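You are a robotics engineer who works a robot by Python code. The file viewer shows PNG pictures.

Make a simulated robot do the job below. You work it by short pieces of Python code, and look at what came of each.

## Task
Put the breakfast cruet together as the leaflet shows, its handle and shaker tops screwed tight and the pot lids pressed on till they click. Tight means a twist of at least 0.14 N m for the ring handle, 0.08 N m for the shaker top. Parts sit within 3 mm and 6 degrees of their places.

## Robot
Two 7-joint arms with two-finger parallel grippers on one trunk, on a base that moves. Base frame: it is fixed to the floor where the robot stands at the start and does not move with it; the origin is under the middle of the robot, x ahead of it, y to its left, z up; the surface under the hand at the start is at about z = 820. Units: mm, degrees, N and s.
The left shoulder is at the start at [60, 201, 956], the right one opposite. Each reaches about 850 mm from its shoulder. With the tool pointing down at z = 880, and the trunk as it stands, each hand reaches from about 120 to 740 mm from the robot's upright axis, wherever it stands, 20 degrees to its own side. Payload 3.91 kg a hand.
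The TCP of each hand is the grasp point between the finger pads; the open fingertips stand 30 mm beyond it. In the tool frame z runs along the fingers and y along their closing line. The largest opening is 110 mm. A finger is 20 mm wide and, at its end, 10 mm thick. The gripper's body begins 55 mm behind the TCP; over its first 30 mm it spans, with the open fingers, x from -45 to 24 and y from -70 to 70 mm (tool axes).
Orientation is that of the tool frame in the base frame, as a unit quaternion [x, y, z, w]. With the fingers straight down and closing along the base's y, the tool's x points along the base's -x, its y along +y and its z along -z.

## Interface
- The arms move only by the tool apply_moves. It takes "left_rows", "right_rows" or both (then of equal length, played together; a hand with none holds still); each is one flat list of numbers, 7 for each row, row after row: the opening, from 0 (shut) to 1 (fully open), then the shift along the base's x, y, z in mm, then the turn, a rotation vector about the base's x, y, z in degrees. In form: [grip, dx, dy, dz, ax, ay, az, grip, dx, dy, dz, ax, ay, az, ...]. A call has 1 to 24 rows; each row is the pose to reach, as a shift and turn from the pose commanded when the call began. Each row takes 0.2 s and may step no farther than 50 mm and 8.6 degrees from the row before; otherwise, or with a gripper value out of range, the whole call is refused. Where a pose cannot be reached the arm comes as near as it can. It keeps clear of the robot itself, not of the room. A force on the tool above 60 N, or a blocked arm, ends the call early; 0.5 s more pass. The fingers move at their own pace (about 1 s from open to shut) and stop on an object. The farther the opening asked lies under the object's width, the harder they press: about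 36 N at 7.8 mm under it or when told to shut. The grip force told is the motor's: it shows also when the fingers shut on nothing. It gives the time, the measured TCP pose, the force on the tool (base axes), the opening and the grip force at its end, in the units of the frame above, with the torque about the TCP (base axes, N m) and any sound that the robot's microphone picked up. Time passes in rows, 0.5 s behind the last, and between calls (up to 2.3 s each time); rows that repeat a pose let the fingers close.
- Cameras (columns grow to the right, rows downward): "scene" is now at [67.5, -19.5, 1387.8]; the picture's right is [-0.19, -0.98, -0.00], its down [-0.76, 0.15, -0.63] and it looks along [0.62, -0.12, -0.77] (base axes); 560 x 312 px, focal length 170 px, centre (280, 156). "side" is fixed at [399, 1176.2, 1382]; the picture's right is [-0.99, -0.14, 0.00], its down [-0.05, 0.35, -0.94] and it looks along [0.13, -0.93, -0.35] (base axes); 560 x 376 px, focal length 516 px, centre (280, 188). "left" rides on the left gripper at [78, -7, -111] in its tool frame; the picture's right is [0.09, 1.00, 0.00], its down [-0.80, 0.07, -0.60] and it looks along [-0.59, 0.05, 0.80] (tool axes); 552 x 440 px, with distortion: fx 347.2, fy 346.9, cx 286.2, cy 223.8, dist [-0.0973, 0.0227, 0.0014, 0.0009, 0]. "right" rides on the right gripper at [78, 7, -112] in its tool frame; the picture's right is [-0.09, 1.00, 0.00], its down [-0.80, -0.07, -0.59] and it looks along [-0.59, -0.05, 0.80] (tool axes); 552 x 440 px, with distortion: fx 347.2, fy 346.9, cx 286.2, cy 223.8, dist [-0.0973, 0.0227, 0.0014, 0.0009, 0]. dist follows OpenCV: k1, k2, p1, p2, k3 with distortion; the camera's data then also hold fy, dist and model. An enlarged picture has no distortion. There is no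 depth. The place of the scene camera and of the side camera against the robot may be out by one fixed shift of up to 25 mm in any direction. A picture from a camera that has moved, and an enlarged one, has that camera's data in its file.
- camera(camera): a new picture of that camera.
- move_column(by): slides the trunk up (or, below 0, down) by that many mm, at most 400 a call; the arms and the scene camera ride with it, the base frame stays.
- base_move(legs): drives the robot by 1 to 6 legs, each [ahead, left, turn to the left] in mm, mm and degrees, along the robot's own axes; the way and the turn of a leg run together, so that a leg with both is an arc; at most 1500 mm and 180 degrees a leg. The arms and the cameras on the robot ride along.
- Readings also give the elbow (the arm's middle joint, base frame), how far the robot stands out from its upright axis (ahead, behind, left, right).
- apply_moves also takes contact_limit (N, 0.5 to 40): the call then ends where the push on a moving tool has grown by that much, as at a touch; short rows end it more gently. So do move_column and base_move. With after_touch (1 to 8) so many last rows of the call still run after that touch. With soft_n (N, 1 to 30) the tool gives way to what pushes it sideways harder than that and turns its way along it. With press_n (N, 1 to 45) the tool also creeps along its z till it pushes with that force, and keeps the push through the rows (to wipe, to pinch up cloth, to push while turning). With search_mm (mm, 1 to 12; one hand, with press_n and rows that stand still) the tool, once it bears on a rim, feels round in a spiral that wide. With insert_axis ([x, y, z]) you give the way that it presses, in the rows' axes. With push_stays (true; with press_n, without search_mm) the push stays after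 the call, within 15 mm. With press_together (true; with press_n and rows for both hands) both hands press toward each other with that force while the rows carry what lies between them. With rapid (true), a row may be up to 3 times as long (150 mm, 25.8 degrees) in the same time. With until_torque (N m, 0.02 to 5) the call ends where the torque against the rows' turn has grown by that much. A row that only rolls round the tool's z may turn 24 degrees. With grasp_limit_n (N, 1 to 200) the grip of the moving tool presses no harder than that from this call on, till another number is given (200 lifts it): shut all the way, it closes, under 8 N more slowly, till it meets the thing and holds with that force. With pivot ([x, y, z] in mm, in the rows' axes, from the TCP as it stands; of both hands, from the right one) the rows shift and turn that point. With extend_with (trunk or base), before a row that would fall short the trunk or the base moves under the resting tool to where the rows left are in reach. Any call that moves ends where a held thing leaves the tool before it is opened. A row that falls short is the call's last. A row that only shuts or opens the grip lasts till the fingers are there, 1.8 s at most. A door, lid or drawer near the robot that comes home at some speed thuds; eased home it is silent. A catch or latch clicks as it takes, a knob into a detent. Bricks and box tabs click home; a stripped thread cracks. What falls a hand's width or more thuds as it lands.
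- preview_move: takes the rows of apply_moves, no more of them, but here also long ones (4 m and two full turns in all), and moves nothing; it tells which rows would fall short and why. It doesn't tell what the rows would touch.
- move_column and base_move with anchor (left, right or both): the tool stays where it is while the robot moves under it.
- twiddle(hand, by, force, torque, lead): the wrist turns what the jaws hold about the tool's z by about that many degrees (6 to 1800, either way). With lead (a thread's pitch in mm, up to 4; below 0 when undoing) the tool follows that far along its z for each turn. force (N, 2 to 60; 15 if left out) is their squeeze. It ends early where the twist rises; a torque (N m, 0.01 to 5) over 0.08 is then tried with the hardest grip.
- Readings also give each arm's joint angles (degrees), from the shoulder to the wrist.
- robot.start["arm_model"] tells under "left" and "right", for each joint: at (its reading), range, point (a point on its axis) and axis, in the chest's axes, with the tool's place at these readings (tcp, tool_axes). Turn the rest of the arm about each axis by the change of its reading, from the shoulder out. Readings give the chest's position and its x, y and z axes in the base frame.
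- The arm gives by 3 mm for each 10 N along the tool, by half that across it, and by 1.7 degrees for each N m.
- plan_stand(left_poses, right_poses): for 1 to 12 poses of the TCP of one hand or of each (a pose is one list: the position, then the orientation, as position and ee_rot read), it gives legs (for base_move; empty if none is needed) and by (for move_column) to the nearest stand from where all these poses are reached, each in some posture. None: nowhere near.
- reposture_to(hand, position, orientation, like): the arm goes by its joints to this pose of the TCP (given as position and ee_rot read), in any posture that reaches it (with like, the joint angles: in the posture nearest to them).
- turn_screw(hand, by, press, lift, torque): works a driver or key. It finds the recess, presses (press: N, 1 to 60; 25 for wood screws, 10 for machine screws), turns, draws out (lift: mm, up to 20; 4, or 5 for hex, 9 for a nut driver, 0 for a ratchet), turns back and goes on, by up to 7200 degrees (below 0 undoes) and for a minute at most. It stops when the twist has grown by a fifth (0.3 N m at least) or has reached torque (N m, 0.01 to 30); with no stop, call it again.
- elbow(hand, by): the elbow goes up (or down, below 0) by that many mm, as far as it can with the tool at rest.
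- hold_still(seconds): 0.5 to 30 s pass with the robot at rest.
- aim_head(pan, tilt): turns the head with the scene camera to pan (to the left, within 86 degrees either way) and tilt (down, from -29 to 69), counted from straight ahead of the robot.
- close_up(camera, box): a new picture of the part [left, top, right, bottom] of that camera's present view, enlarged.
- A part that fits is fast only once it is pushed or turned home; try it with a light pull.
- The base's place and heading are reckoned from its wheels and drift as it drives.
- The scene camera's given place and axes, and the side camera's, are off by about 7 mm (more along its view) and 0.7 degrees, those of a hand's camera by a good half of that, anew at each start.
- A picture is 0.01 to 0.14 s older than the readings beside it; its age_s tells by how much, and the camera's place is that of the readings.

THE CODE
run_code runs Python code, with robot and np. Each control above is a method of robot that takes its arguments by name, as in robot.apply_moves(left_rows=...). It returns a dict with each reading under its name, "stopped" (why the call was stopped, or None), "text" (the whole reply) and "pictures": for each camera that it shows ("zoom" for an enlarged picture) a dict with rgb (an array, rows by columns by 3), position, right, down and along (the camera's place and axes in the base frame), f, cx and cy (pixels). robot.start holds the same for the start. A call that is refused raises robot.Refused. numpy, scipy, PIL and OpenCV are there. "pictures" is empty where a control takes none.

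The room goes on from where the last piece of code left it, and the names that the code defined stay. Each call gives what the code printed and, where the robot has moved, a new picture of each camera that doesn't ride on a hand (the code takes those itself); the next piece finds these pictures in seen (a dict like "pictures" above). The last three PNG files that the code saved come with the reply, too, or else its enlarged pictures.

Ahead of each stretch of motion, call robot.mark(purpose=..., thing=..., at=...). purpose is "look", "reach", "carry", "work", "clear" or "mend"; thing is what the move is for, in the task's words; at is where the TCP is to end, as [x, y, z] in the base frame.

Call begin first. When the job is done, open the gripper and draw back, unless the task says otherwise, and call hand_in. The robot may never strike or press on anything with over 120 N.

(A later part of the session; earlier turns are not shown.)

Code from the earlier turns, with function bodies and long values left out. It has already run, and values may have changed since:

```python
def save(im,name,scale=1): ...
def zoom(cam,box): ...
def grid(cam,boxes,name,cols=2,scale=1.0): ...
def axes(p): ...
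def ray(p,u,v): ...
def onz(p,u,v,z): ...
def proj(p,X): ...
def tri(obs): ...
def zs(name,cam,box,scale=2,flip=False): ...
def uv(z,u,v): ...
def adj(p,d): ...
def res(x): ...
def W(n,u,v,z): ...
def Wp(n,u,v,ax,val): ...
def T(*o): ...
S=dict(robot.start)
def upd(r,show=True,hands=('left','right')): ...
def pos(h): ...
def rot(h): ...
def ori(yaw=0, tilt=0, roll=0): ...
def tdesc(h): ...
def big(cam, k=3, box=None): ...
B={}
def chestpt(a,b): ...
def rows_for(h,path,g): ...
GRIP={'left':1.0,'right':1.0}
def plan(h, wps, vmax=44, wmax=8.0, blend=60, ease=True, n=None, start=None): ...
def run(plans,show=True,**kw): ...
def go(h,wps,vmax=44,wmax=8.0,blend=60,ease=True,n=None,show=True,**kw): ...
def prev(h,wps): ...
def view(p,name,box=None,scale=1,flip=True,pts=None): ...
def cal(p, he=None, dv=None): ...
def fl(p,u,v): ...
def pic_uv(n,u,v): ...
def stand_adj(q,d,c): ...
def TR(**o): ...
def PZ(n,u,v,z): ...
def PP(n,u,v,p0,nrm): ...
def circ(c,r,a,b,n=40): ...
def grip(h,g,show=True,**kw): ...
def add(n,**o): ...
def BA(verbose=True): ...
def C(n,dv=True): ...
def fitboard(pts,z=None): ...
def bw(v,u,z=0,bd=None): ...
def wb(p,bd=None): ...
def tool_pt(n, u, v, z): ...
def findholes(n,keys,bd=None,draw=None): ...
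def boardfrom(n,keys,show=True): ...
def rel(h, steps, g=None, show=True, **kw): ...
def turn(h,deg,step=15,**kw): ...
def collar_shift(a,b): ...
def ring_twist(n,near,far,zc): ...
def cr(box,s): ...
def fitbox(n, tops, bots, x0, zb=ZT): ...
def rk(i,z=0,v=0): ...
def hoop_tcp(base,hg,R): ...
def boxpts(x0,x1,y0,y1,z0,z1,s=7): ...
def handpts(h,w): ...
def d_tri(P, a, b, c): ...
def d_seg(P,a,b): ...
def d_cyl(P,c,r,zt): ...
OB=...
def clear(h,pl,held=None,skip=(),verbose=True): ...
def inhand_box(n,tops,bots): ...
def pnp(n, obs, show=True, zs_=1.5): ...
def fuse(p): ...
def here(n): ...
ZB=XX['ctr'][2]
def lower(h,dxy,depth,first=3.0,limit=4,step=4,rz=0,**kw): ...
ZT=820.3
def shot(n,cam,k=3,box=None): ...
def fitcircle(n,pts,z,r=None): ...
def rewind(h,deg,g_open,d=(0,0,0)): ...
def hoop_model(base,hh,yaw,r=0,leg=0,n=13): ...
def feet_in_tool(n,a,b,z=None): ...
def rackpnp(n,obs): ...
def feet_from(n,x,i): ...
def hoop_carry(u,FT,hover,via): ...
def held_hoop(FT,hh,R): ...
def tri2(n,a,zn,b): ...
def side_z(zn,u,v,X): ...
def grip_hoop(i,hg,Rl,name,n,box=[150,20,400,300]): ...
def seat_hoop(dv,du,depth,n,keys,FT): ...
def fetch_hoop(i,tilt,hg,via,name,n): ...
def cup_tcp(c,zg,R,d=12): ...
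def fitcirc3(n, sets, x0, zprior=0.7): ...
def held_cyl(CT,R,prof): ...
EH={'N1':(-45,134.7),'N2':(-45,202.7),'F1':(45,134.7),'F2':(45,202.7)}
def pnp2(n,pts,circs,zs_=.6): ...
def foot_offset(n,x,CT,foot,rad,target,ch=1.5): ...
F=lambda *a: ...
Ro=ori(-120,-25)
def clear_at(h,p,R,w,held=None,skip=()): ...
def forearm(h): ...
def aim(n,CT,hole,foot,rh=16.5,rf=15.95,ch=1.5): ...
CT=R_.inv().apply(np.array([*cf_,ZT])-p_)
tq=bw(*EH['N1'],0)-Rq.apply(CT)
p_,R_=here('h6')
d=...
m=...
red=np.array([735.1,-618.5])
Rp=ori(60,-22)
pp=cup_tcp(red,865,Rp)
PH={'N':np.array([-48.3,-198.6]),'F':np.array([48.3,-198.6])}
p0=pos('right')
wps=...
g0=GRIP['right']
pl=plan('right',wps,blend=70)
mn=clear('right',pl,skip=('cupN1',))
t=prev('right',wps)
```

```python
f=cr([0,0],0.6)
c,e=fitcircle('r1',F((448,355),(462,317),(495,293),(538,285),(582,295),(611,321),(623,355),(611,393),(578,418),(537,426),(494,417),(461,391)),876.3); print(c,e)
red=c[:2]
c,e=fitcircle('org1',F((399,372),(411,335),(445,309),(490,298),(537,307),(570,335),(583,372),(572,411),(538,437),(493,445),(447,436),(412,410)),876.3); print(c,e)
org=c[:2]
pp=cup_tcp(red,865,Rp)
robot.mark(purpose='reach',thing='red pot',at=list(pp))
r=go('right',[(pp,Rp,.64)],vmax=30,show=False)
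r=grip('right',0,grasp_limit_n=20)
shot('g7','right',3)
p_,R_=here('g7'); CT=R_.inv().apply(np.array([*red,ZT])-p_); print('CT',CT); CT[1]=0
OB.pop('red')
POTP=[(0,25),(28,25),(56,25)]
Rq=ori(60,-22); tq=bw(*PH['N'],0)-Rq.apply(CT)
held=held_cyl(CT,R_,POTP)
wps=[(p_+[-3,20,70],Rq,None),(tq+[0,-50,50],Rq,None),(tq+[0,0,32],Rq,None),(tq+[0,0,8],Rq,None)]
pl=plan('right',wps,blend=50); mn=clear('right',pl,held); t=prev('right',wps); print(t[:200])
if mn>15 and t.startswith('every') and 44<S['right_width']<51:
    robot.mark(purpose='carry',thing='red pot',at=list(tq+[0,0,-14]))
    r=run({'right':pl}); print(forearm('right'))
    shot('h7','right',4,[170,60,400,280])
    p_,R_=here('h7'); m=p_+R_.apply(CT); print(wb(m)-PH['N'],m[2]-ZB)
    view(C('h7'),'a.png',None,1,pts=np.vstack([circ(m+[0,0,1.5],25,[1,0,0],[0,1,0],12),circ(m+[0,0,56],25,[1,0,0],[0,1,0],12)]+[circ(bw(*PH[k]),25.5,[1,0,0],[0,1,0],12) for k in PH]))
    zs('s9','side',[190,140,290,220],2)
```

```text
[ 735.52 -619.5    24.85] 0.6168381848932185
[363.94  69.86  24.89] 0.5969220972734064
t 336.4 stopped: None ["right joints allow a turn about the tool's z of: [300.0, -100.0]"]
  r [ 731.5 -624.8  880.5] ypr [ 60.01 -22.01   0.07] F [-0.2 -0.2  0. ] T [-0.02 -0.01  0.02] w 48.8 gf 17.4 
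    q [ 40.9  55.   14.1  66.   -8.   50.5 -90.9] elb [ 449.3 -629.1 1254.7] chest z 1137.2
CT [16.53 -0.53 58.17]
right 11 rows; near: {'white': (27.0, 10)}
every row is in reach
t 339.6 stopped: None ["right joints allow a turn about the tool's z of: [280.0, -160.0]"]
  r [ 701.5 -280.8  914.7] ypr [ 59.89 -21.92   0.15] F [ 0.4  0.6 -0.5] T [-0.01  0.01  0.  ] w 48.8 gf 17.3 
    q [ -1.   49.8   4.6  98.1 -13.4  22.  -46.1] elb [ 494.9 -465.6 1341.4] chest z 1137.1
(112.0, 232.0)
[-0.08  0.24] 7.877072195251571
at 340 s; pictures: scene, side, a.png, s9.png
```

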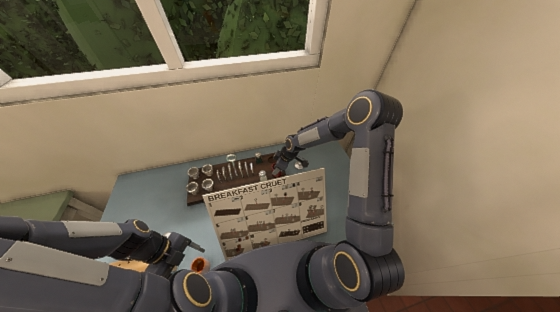

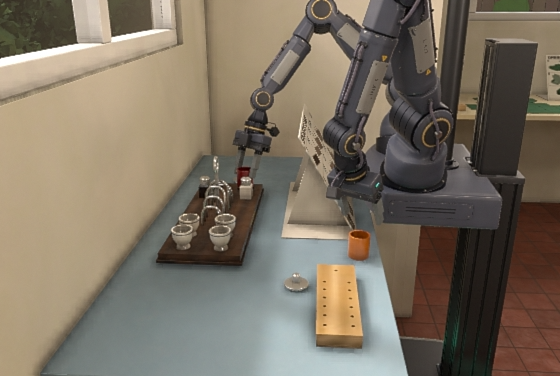

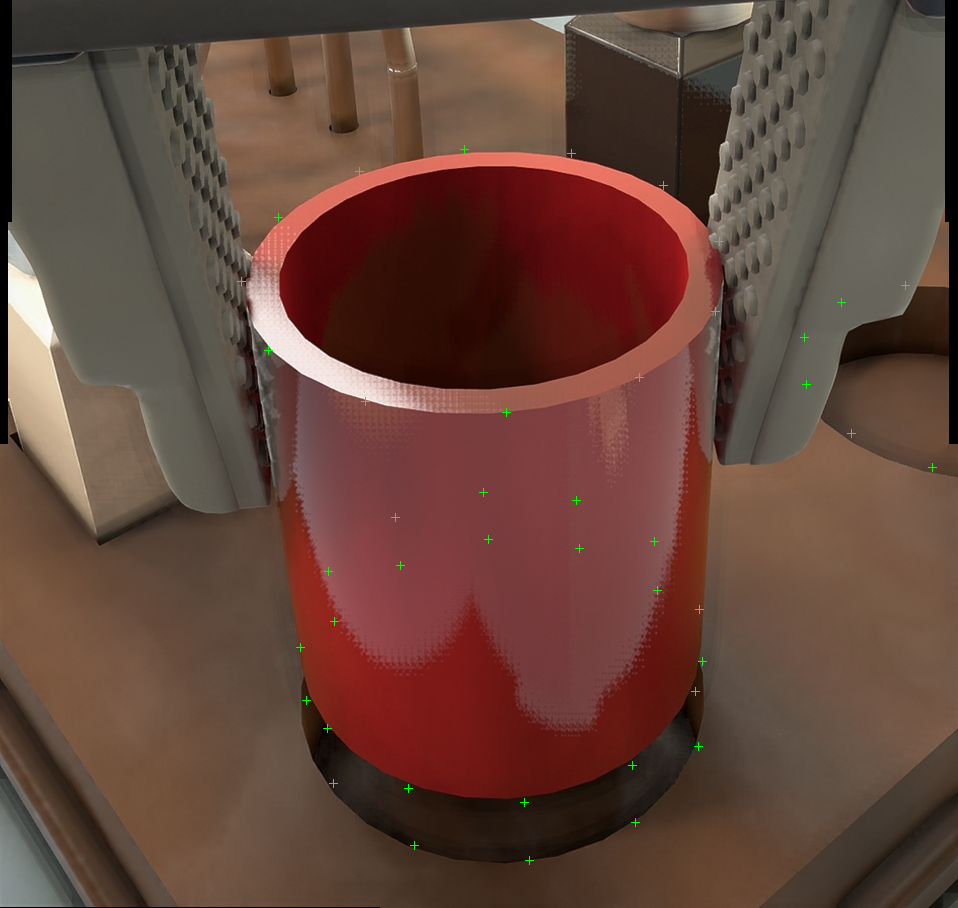

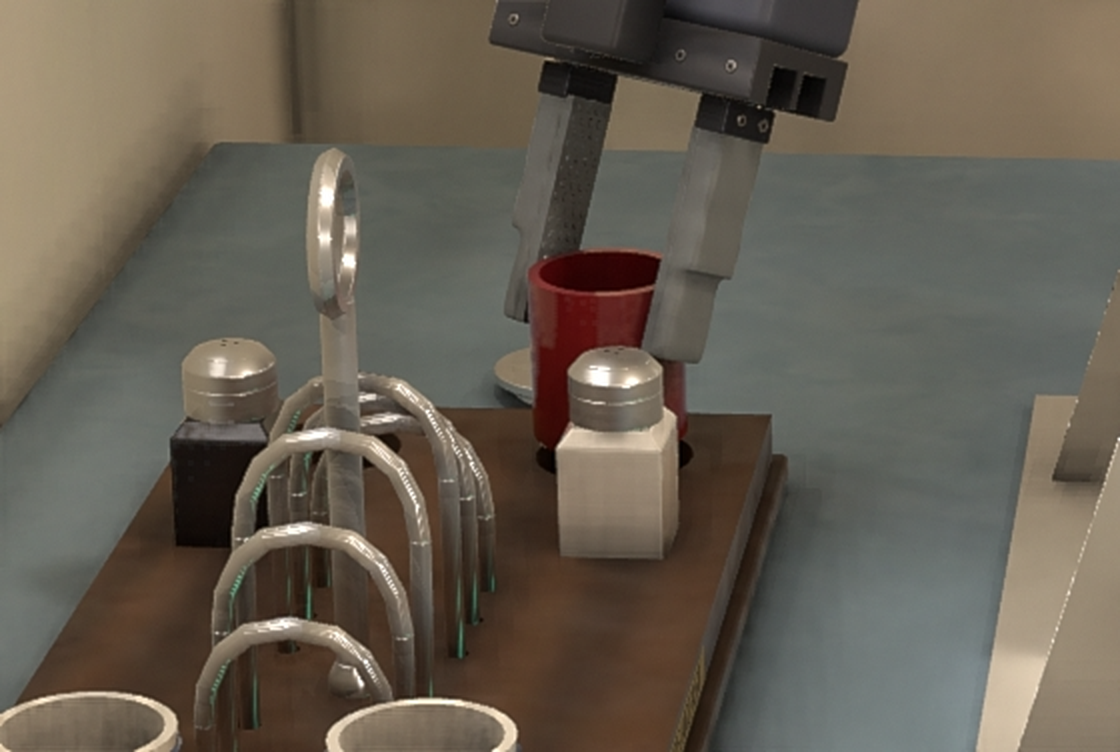

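```python
f=cr([0,0],1)
d=aim('h7',CT,[(301,700),(309,750),(340,797),(385,833),(440,856),(500,862),(560,854),(620,832),(672,790),(700,740),(704,700)],[(305,680),(325,728),(360,763),(410,787),(460,797),(505,799),(560,793),(620,771),(665,736),(694,690)],25.5,24.9)
if np.linalg.norm(d)<2:
    r=lower('right',d*.9,26,limit=4.5)
    m=pos('right')+rot('right').apply(CT); print('foot',wb(m)-PH['N'],m[2]-ZB,forearm('right'))
    shot('h7b','right',4,[170,60,400,280]); view(C('h7b'),'a.png',None,1)
    zs('s9','side',[190,140,290,220],2)
```

```text
hole [ -48.72 -198.5 ] free r 25.77 res 0.29 | foot [ -48.37 -198.19] free r 25.21 res 0.34 | move [-0.32 -0.33] height 7.9
t 341.9 stopped: stopped in row 8 (right hand): the force on the tool changed by as much as was asked; the commanded pose now lies on the row's line, as far along as the tool got ["right joints allow a turn about the tool's z of: [280.0, -170.0]", "stopped in row 8 (right hand): the force on the tool changed by as much as was asked; the commanded pose now lies on the row's line, as far along as the tool got"]
  r [ 700.5 -283.5  893.9] ypr [ 59.91 -22.02   0.09] F [ 0.4  1.  -0.6] T [ 0.02  0.   -0.03] w 48.8 gf 17.5 
    q [  0.1  52.6   4.4  98.  -14.   19.3 -46.8] elb [ 505.8 -467.  1330.2] chest z 1137.0
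foot [-0.94 -1.13] -13.108507225318021 (102.0, 222.0)
at 342 s; pictures: scene, side, a.png, s9.png
```

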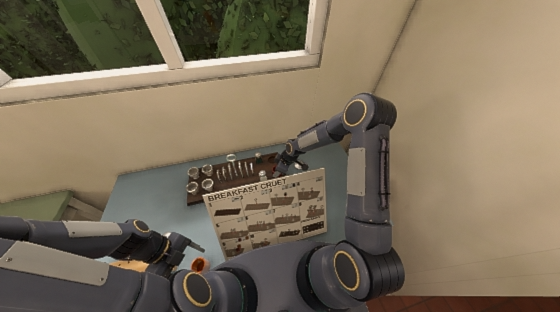

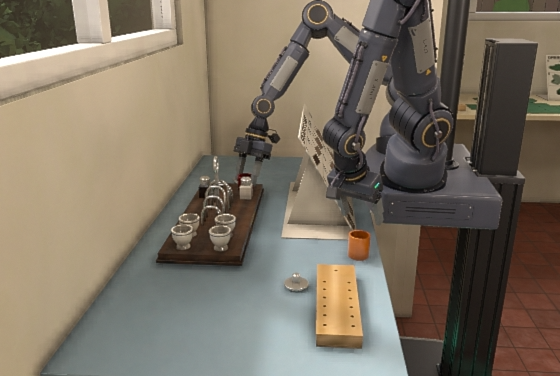

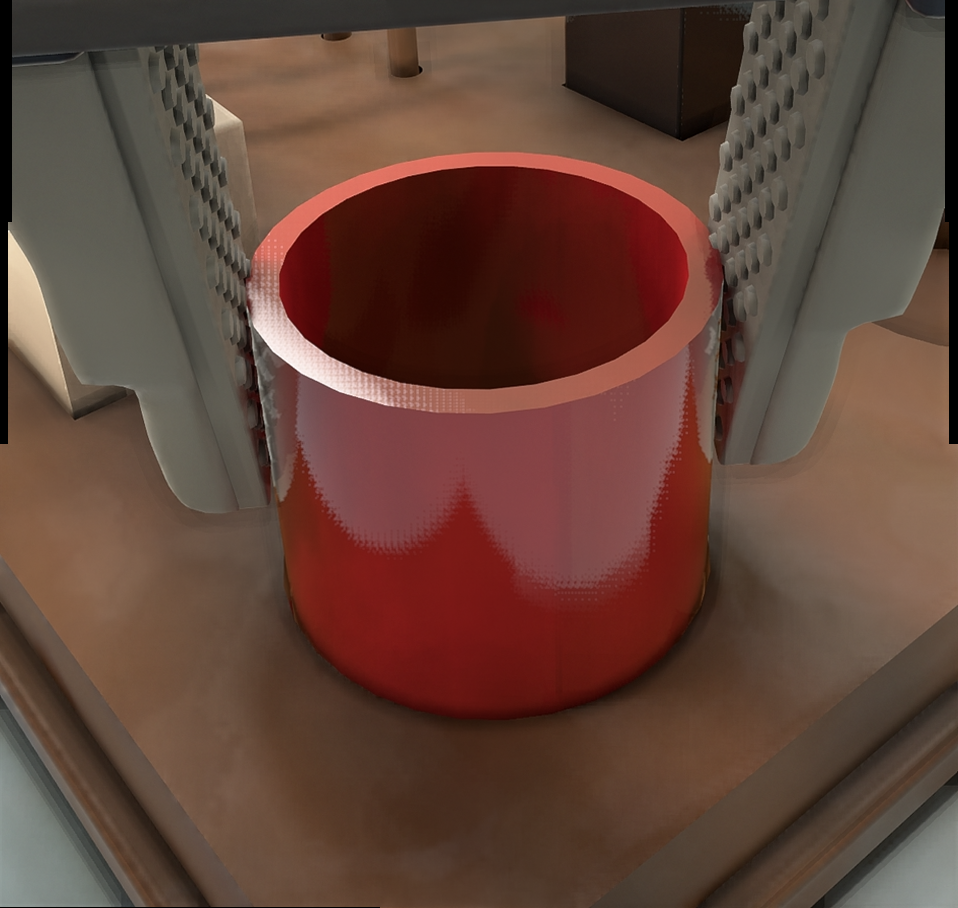

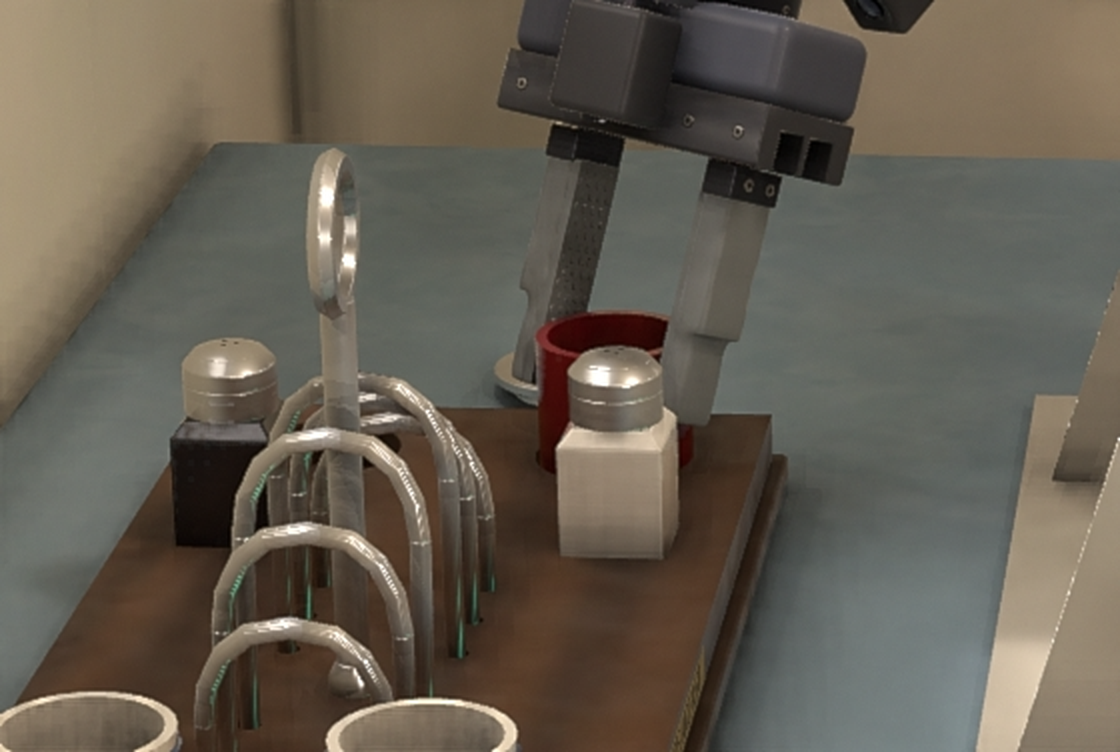

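```python
OB['redP']=(tuple(bw(*PH['N'])[:2]),25,889)
for yaw in(-100,-90,-80,-70,-60,-50,-30):
    R=ori(yaw,-25); p=cup_tcp(bw(*PH['F'])[:2],865+12.6,R); print(yaw,'reach %.0f'%np.linalg.norm(p-R.apply([0,0,205])-[240,8,1136]),end=' '); clear_at('left',p,R,.58)
lid2=np.array([750.3,-410.]); Rl=ori(75,0)
p0=pos('right')
wps=[(p0+[0,-4,50],None,.58),(np.r_[lid2+[-10,25],935],ori(72,-5),.45),(np.r_[lid2,905],Rl,.4)]
g0=GRIP['right']; GRIP['right']=.58
pl=plan('right',wps,blend=30); mn=clear('right',pl); t=prev('right',wps); print(t[:100]); GRIP['right']=g0
if mn>5 and t.startswith('every'):
    robot.mark(purpose='clear',thing='red pot',at=list(p0+[0,0,50]))
    grip('right',.58,show=False)
    robot.mark(purpose='reach',thing='pot lid',at=[*lid2,866])
    r=run({'right':pl})
    shot('l2','right',4,[130,40,440,300]); print(B['l2']['rgb'].shape)
    view(C('l2'),'a.png',None,1,pts=np.vstack([circ([*lid2,830],26.5,[1,0,0],[0,1,0],16),[[*lid2,848]]]))
    zs('s9','side',[275,265,320,300],2)
    shot('org2','left',3)
    view(C('org2'),'b.png',None,0.6,pts=circ([*org,876.3],25,[1,0,0],[0,1,0],16))
```

```text
-100 reach 609 left 2 rows; near: {'white': (44.3, 1), 'blackP': (25.0, 1), 'redP': (20.5, 1), 'wall': (44.6, 1)}
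-90 reach 593 left 2 rows; near: {'ring': (36.2, 1), 'white': (37.3, 1), 'blackP': (25.0, 1), 'redP': (19.6, 1), 'b-1': (33.7, 1), 'b-2': (37.1, 1)}
-80 reach 578 left 2 rows; near: {'stem': (37.2, 1), 'ring': (19.1, 1), 'white': (35.9, 1), 'blackP': (24.8, 1), 'redP': (19.2, 1), 'b-1': (29.2, 1), 'b-2': (28.2, 1)}
-70 reach 564 left 2 rows; near: {'stem': (38.6, 1), 'ring': (20.7, 1), 'white': (40.4, 1), 'blackP': (22.7, 1), 'redP': (17.0, 1), 'b-1': (30.0, 1), 'b-2': (27.3, 1)}
-60 reach 553 left 2 rows; near: {'ring': (30.0, 1), 'blackP': (16.6, 1), 'redP': (17.4, 1), 'b-1': (35.8, 1), 'b-2': (29.1, 1)}
-50 reach 544 left 2 rows; near: {'white': (40.7, 1), 'blackP': (9.2, 1), 'redP': (20.9, 1), 'b-2': (40.1, 1)}
-30 reach 535 left 2 rows; near: {'white': (38.5, 1), 'blackP': (0.3, 1), 'redP': (34.3, 1)}
right 6 rows; near: {'lid2': (26.0, 5), 'white': (27.0, 0), 'redP': (5.7, 0)}
every row is in reach
t 344.9 stopped: None ["right joints allow a turn about the tool's z of: [280.0, -130.0]"]
  r [ 749.  -409.4  901.9] ypr [75.46  0.05 -0.25] F [-0.8 -0.1  0.1] T [0.02 0.03 0.03] w 46.0 gf 0.0 
    q [  1.8  55.8  -1.3  77.  -25.6  48.9 -60.7] elb [ 520.2 -469.6 1313.4] chest z 1137.1
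(1088, 1311, 3)
at 345 s; pictures: scene, side, a.png, s9.png, b.png
```

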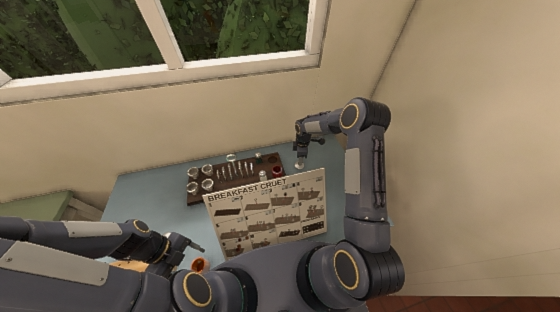

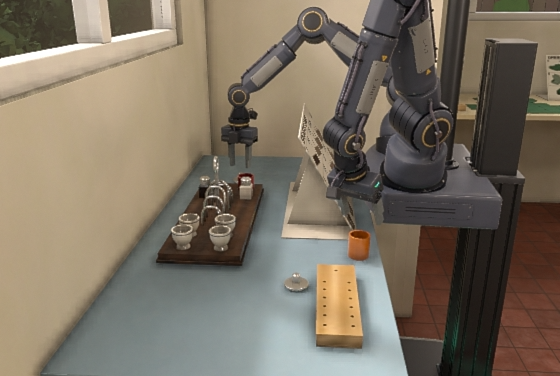

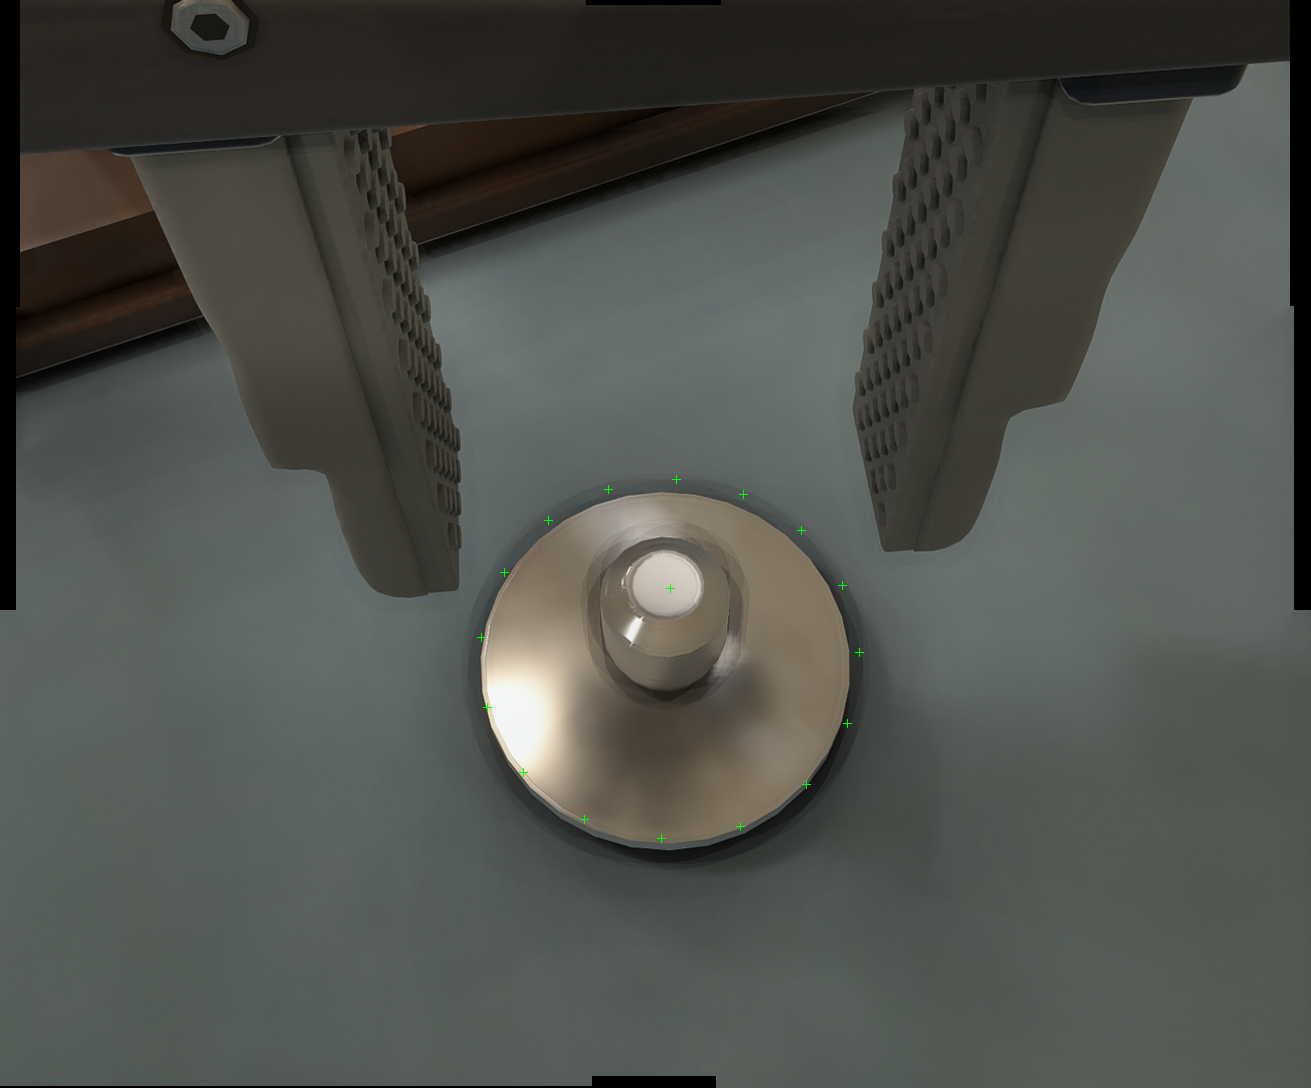

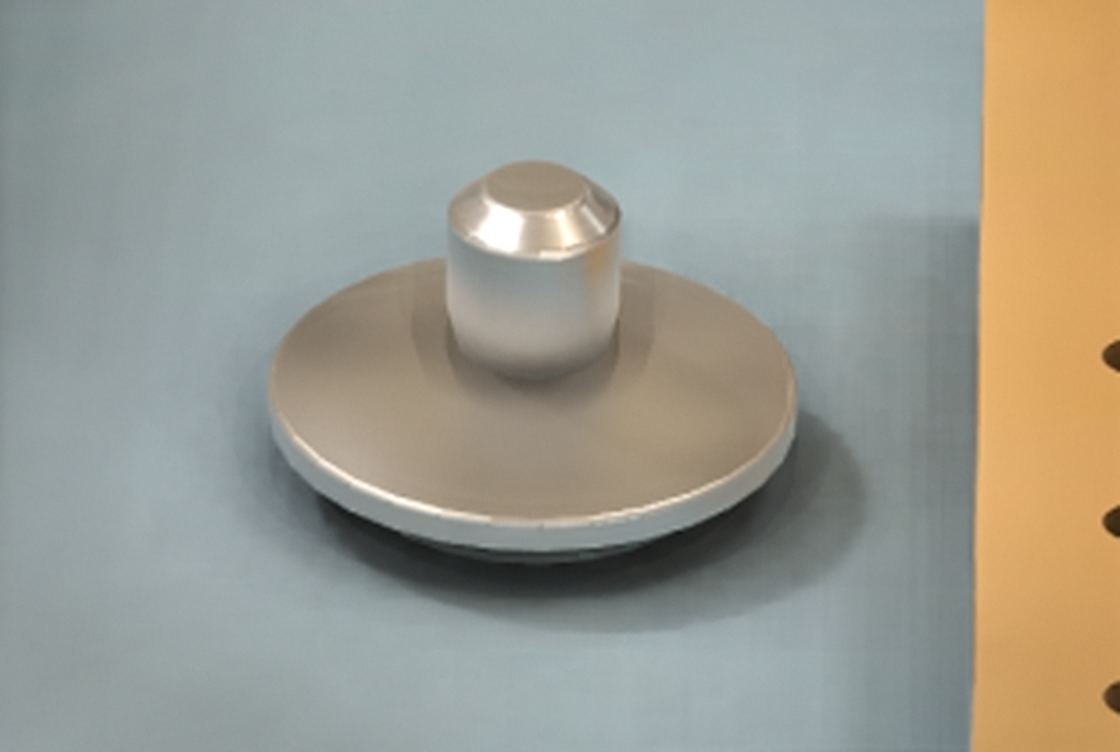

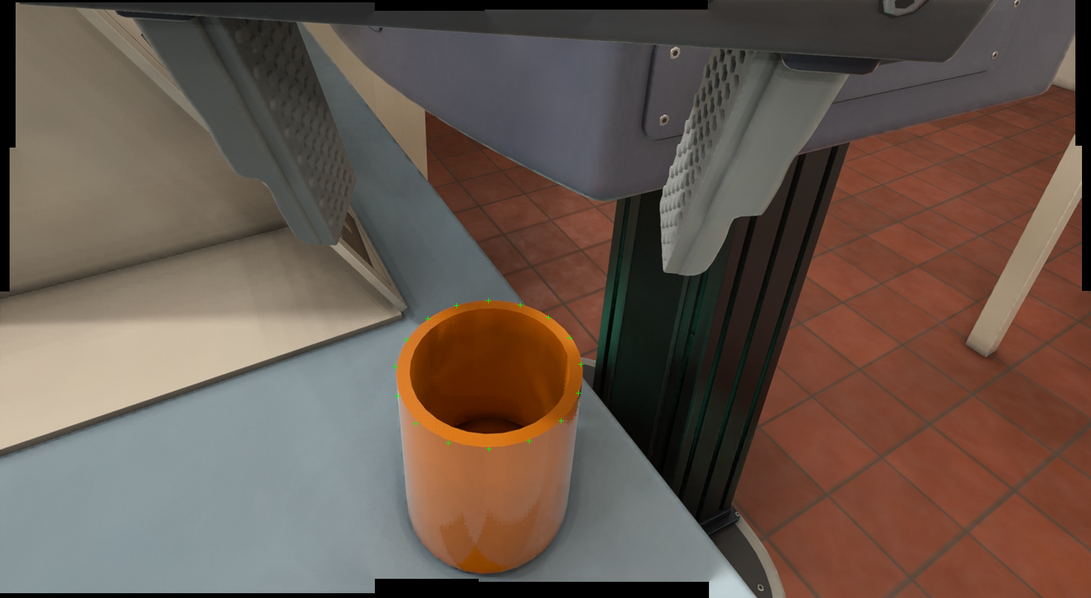

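```python
f=cr([0,0],1)
c,e=fitcircle('l2',[(483,665),(497,590),(545,530),(605,501),(668,492),(735,505),(795,545),(835,600),(849,665),(836,735),(795,793),(735,830),(665,843),(595,828),(535,790),(497,735)],828.5); print('lid rim',c,e,'knob',PZ('l2',666,584,851.7))
lid2=c[:2]
po=cup_tcp(org,865,Ro)
robot.mark(purpose='reach',thing='orange pot',at=list(po))
r=go('left',[(po,Ro,.64)],vmax=30,show=False)
r=grip('left',0,grasp_limit_n=20)
shot('g8','left',3)
p_,R_=here('g8'); CTo=R_.inv().apply(np.array([*org,ZT])-p_); print('CT',CTo); CTo[1]=0
OB.pop('orange')
Rq=ori(-90,-25); tq=bw(*PH['F'],0)-Rq.apply(CTo)
held=held_cyl(CTo,R_,POTP)
wps=[(p_+[10,20,70],ori(-118,-25),None),(np.array([560,130,1005]),ori(-105,-25),None),(bw(82,110,170),ori(-90,-25),None),(bw(84,-70,172),ori(-88,-25),None),(tq+[6,8,85],Rq,None),(tq+[0,0,40],Rq,None),(tq+[0,0,8],Rq,None)]
pl=plan('left',wps,blend=80); mn=clear('left',pl,held); t=prev('left',wps); print(t[:300])
view(C('g8'),'a.png',None,0.6,pts=circ([*org,876.3],25,[1,0,0],[0,1,0],16))
```

```text
lid rim [ 749.47 -410.37   25.88] 0.42171998611473427 knob [ 749.42 -410.95  851.7 ]
t 347.9 stopped: None ["left joints allow a turn about the tool's z of: [50.0, -80.0]"]
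  l [365.7  77.6 881.9] ypr [-120.08  -25.32   -0.05] F [-0.1  0.3  2.1] T [ 0.    0.02 -0.03] w 49.5 gf 17.4 
    q [  36.6   30.9   -7.7  138.1   -7.8   21.7 -153.8] elb [ 378.5  203.  1378.1] chest z 1136.9
CT [19.16  2.41 58.77]
left 22 rows; near: {'leaflet': (42.0, 0), 'stem': (44.9, 14), 'ring': (34.4, 14), 'blackP': (22.6, 19), 'redP': (33.9, 21), 'wall': (23.4, 14)}
every row is in reach
at 348 s; pictures: scene, side, a.png
```

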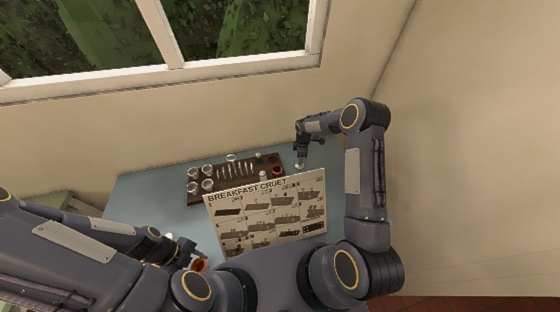

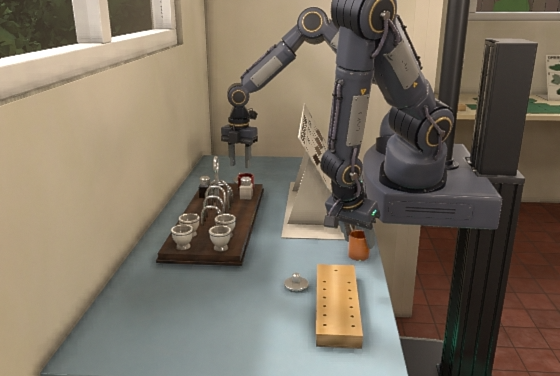

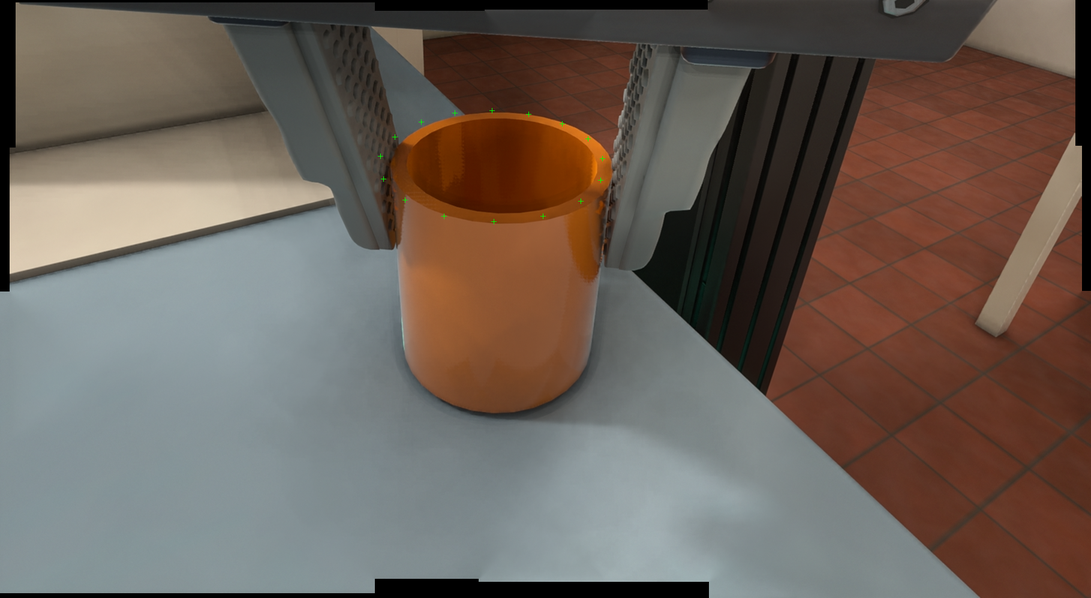

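```python
wps=[(p_+[10,20,70],ori(-118,-25),None),(np.array([570,112,1005]),ori(-102,-25),None),(bw(-86,20,172),ori(-92,-25),None),(bw(-72,-110,178),ori(-90,-25),None),(tq+[-14,4,100],Rq,None),(tq+[0,0,45],Rq,None),(tq+[0,0,8],Rq,None)]
pl=plan('left',wps,blend=70); mn=clear('left',pl,held); t=prev('left',wps); print(t[:300])
if mn>20 and t.startswith('every'):
    robot.mark(purpose='carry',thing='orange pot',at=list(tq+[0,0,-14]))
    r=run({'left':pl}); print(forearm('left'))
    shot('h8','left',4,[170,60,400,280])
    p_,R_=here('h8'); m=p_+R_.apply(CTo); print(wb(m)-PH['F'],m[2]-ZB)
    view(C('h8'),'a.png',None,1,pts=np.vstack([circ(m+[0,0,1.5],25,[1,0,0],[0,1,0],12),circ(m+[0,0,56],25,[1,0,0],[0,1,0],12)]+[circ(bw(*PH[k]),25.5,[1,0,0],[0,1,0],12) for k in PH]))
    zs('s9','side',[170,130,290,220],2)
```

```text
left 19 rows; near: {'leaflet': (27.3, 8), 'ring': (34.4, 11), 'blackP': (32.7, 17), 'redP': (33.9, 18)}
every row is in reach
t 352.2 stopped: None ["left joints allow a turn about the tool's z of: [110.0, -270.0]"]
  l [ 802.  -264.3  917.4] ypr [-90.32 -24.91   0.32] F [-0.6 -0.3 -1.3] T [ 0.   -0.01 -0.01] w 49.5 gf 17.5 
    q [-16.2  75.3   0.1  49.7   5.7  53.4 -77.5] elb [ 555.   -46.9 1248.6] chest z 1137.6
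(158.0, 141.0)
[ 1.   -1.88] 8.64891030381807
at 352 s; pictures: scene, side, a.png, s9.png
```

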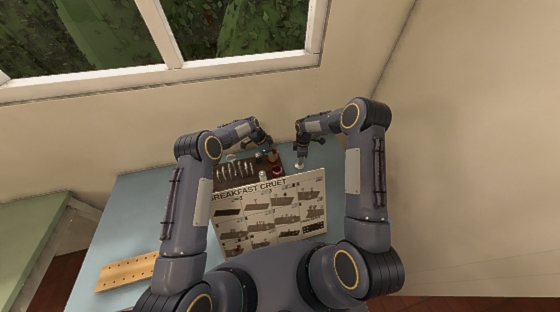

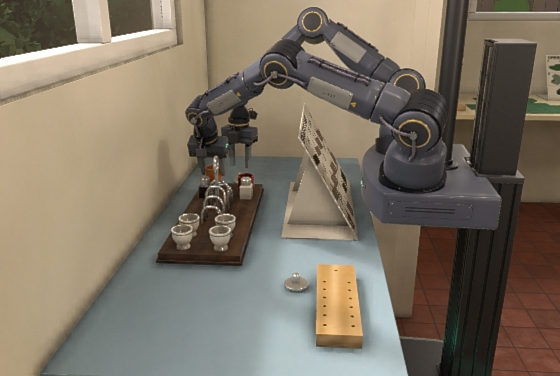

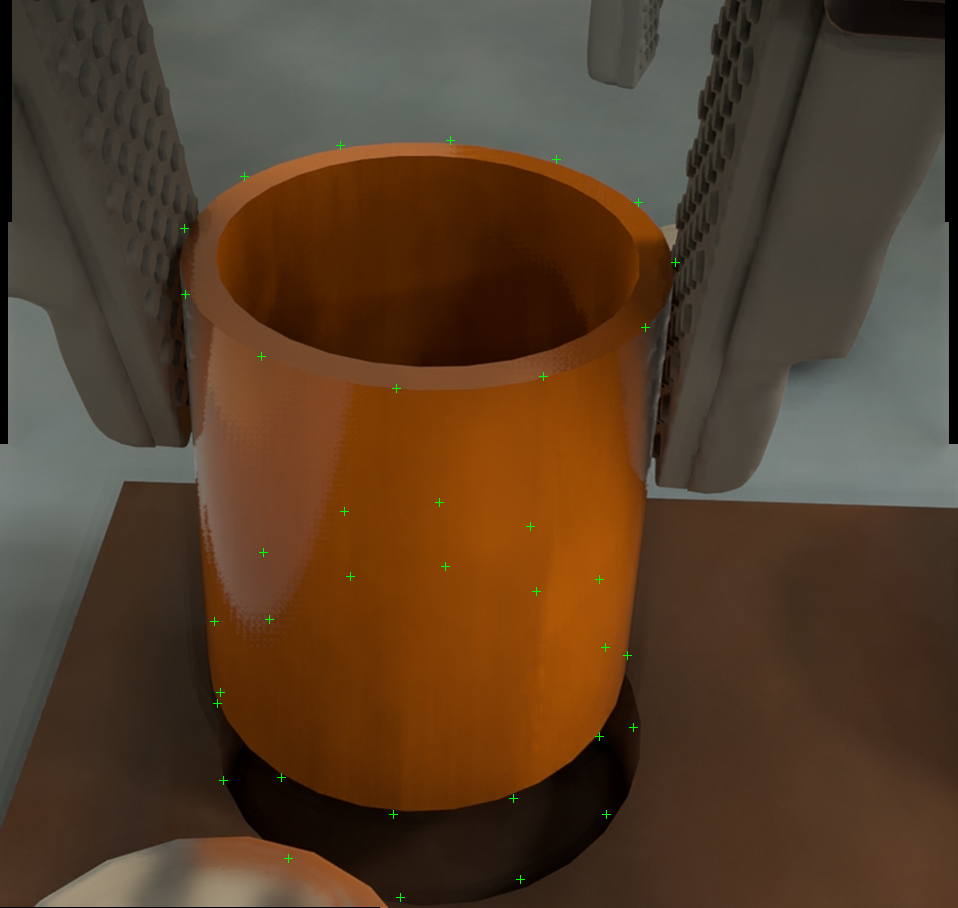

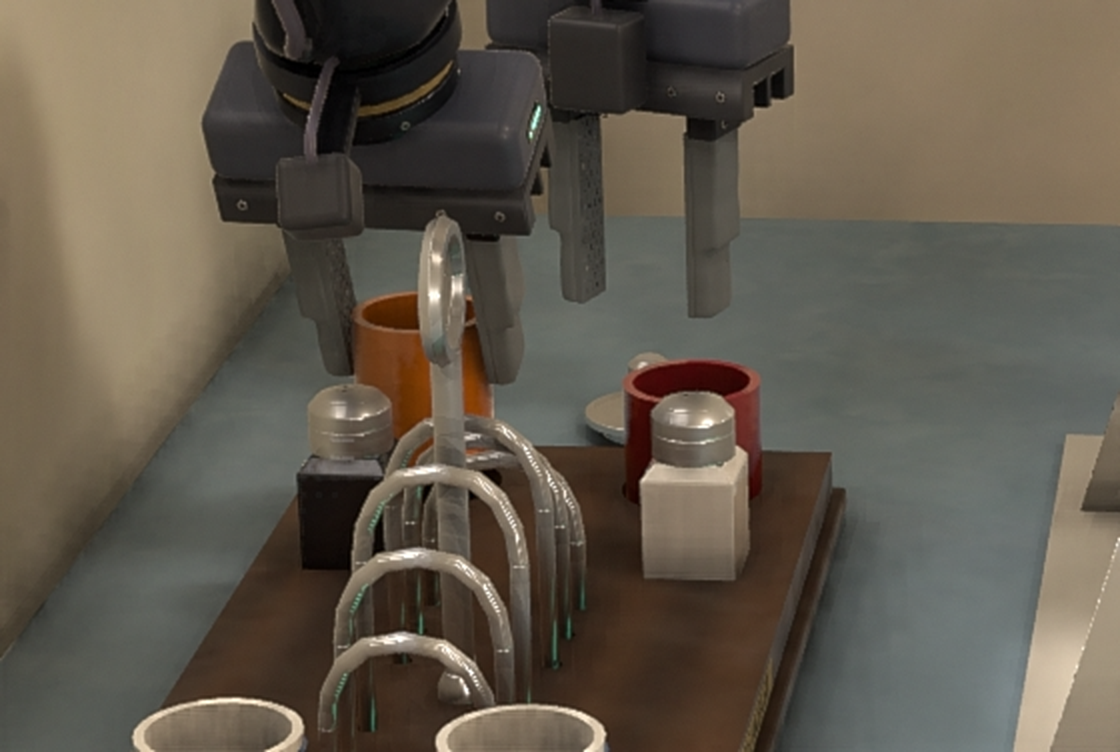

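```python
f=cr([0,0],1)
FOOT8=[(213,690),(232,733),(270,770),(320,795),(370,808),(420,811),(480,803),(540,781),(590,742),(618,695)]
d=aim('h8',CTo,[(220,730),(226,780),(242,815),(262,838),(420,904),(480,897),(540,877),(595,838),(630,790),(641,740),(636,700)],FOOT8,25.5,24.9)
r=rel('left',[(d[0]*.9,d[1]*.9,-4)])
shot('h8b','left',4,[170,60,400,280])
p_,R_=here('h8b'); m=p_+R_.apply(CTo); print(wb(m)-PH['F'],m[2]-ZB)
view(C('h8b'),'a.png',None,1)
```

```text
hole [  47.61 -197.98] free r 25.66 res 0.24 | foot [  49.57 -200.73] free r 25.04 res 0.18 | move [-2.15  2.61] height 8.6
t 352.6 stopped: None ["left joints allow a turn about the tool's z of: [110.0, -270.0]"]
  l [ 801.3 -262.6  911.9] ypr [-90.32 -24.91   0.32] F [ 0.4  0.  -0.5] T [-0.05  0.02 -0.02] w 49.5 gf 16.8 
    q [-15.8  75.3   0.2  50.5   5.7  52.7 -77.8] elb [ 552.3  -45.9 1248.6] chest z 1137.6
[-0.06  0.28] 3.97882045067729
at 353 s; pictures: scene, side, a.png
```

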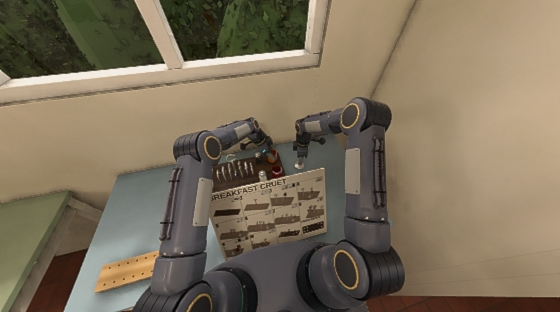

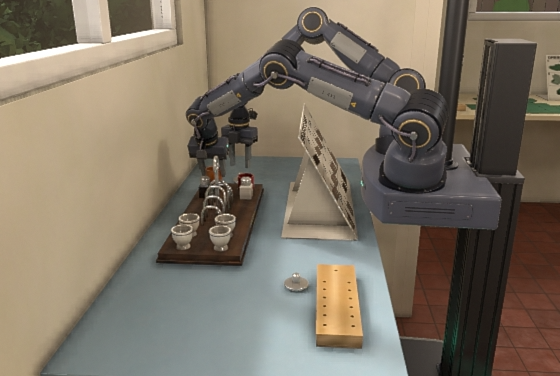

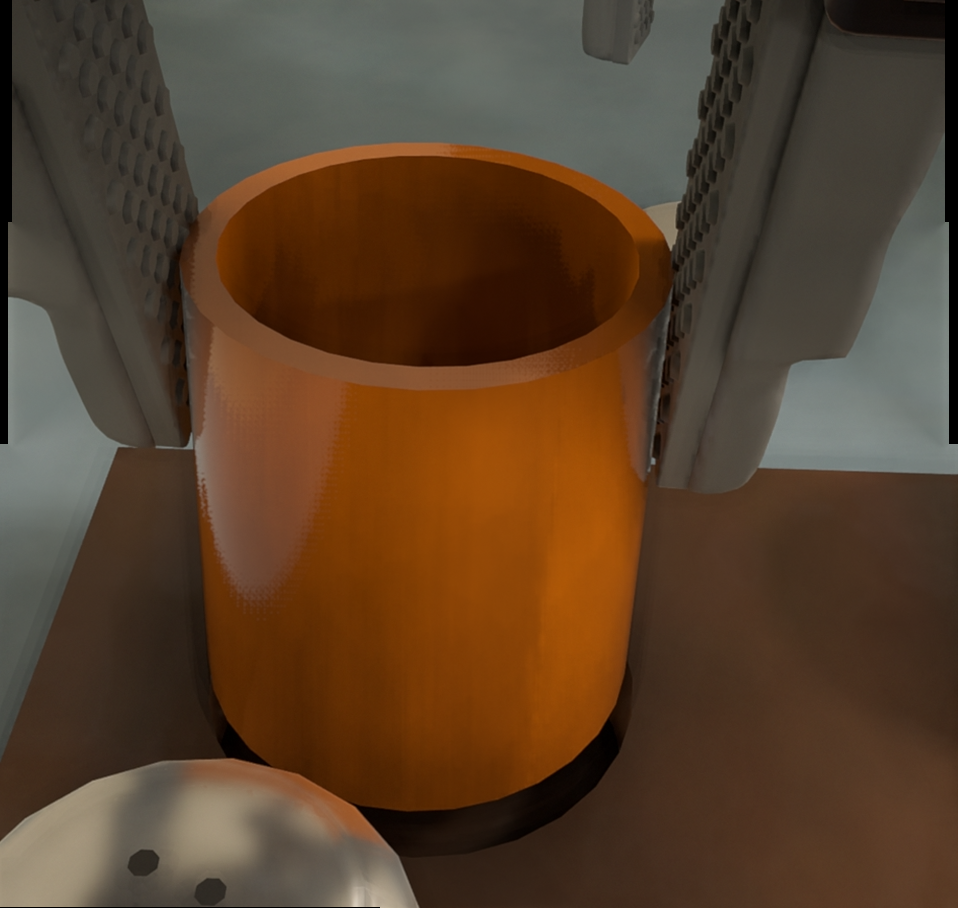

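```python
d=aim('h8b',CTo,[(212,700),(219,742),(229,757),(405,856),(460,853),(520,838),(575,805),(615,760),(631,710),(630,670)],FOOT8,25.5,24.9)
if np.linalg.norm(d)<2:
    r=lower('left',d*.7,22,first=2,limit=4.5)
    m=pos('left')+rot('left').apply(CTo); print('foot',wb(m)-PH['F'],m[2]-ZB,forearm('left'))
    shot('h8c','left',4,[170,60,400,280]); view(C('h8c'),'a.png',None,1)
    zs('s9','side',[170,130,290,220],2)
```

```text
hole [  47.63 -198.01] free r 25.49 res 0.18 | foot [  48.51 -198.58] free r 25.04 res 0.18 | move [-0.92  0.51] height 4.0
t 354.7 stopped: stopped in row 7 (left hand): the force on the tool changed by as much as was asked; the commanded pose now lies on the row's line, as far along as the tool got ["left joints allow a turn about the tool's z of: [110.0, -270.0]", "stopped in row 7 (left hand): the force on the tool changed by as much as was asked; the commanded pose now lies on the row's line, as far along as the tool got"]
  l [ 800.  -261.2  893.6] ypr [-90.28 -25.22   0.15] F [-0.5 -0.4  0.4] T [-0.02  0.03  0.03] w 49.5 gf 17.6 
    q [-15.   77.2   0.5  50.    5.5  51.4 -78.6] elb [ 553.4  -50.1 1239.1] chest z 1137.5
foot [-0.71  1.17] -14.613514081497442 (147.0, 135.0)
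at 355 s; pictures: scene, side, a.png, s9.png
```

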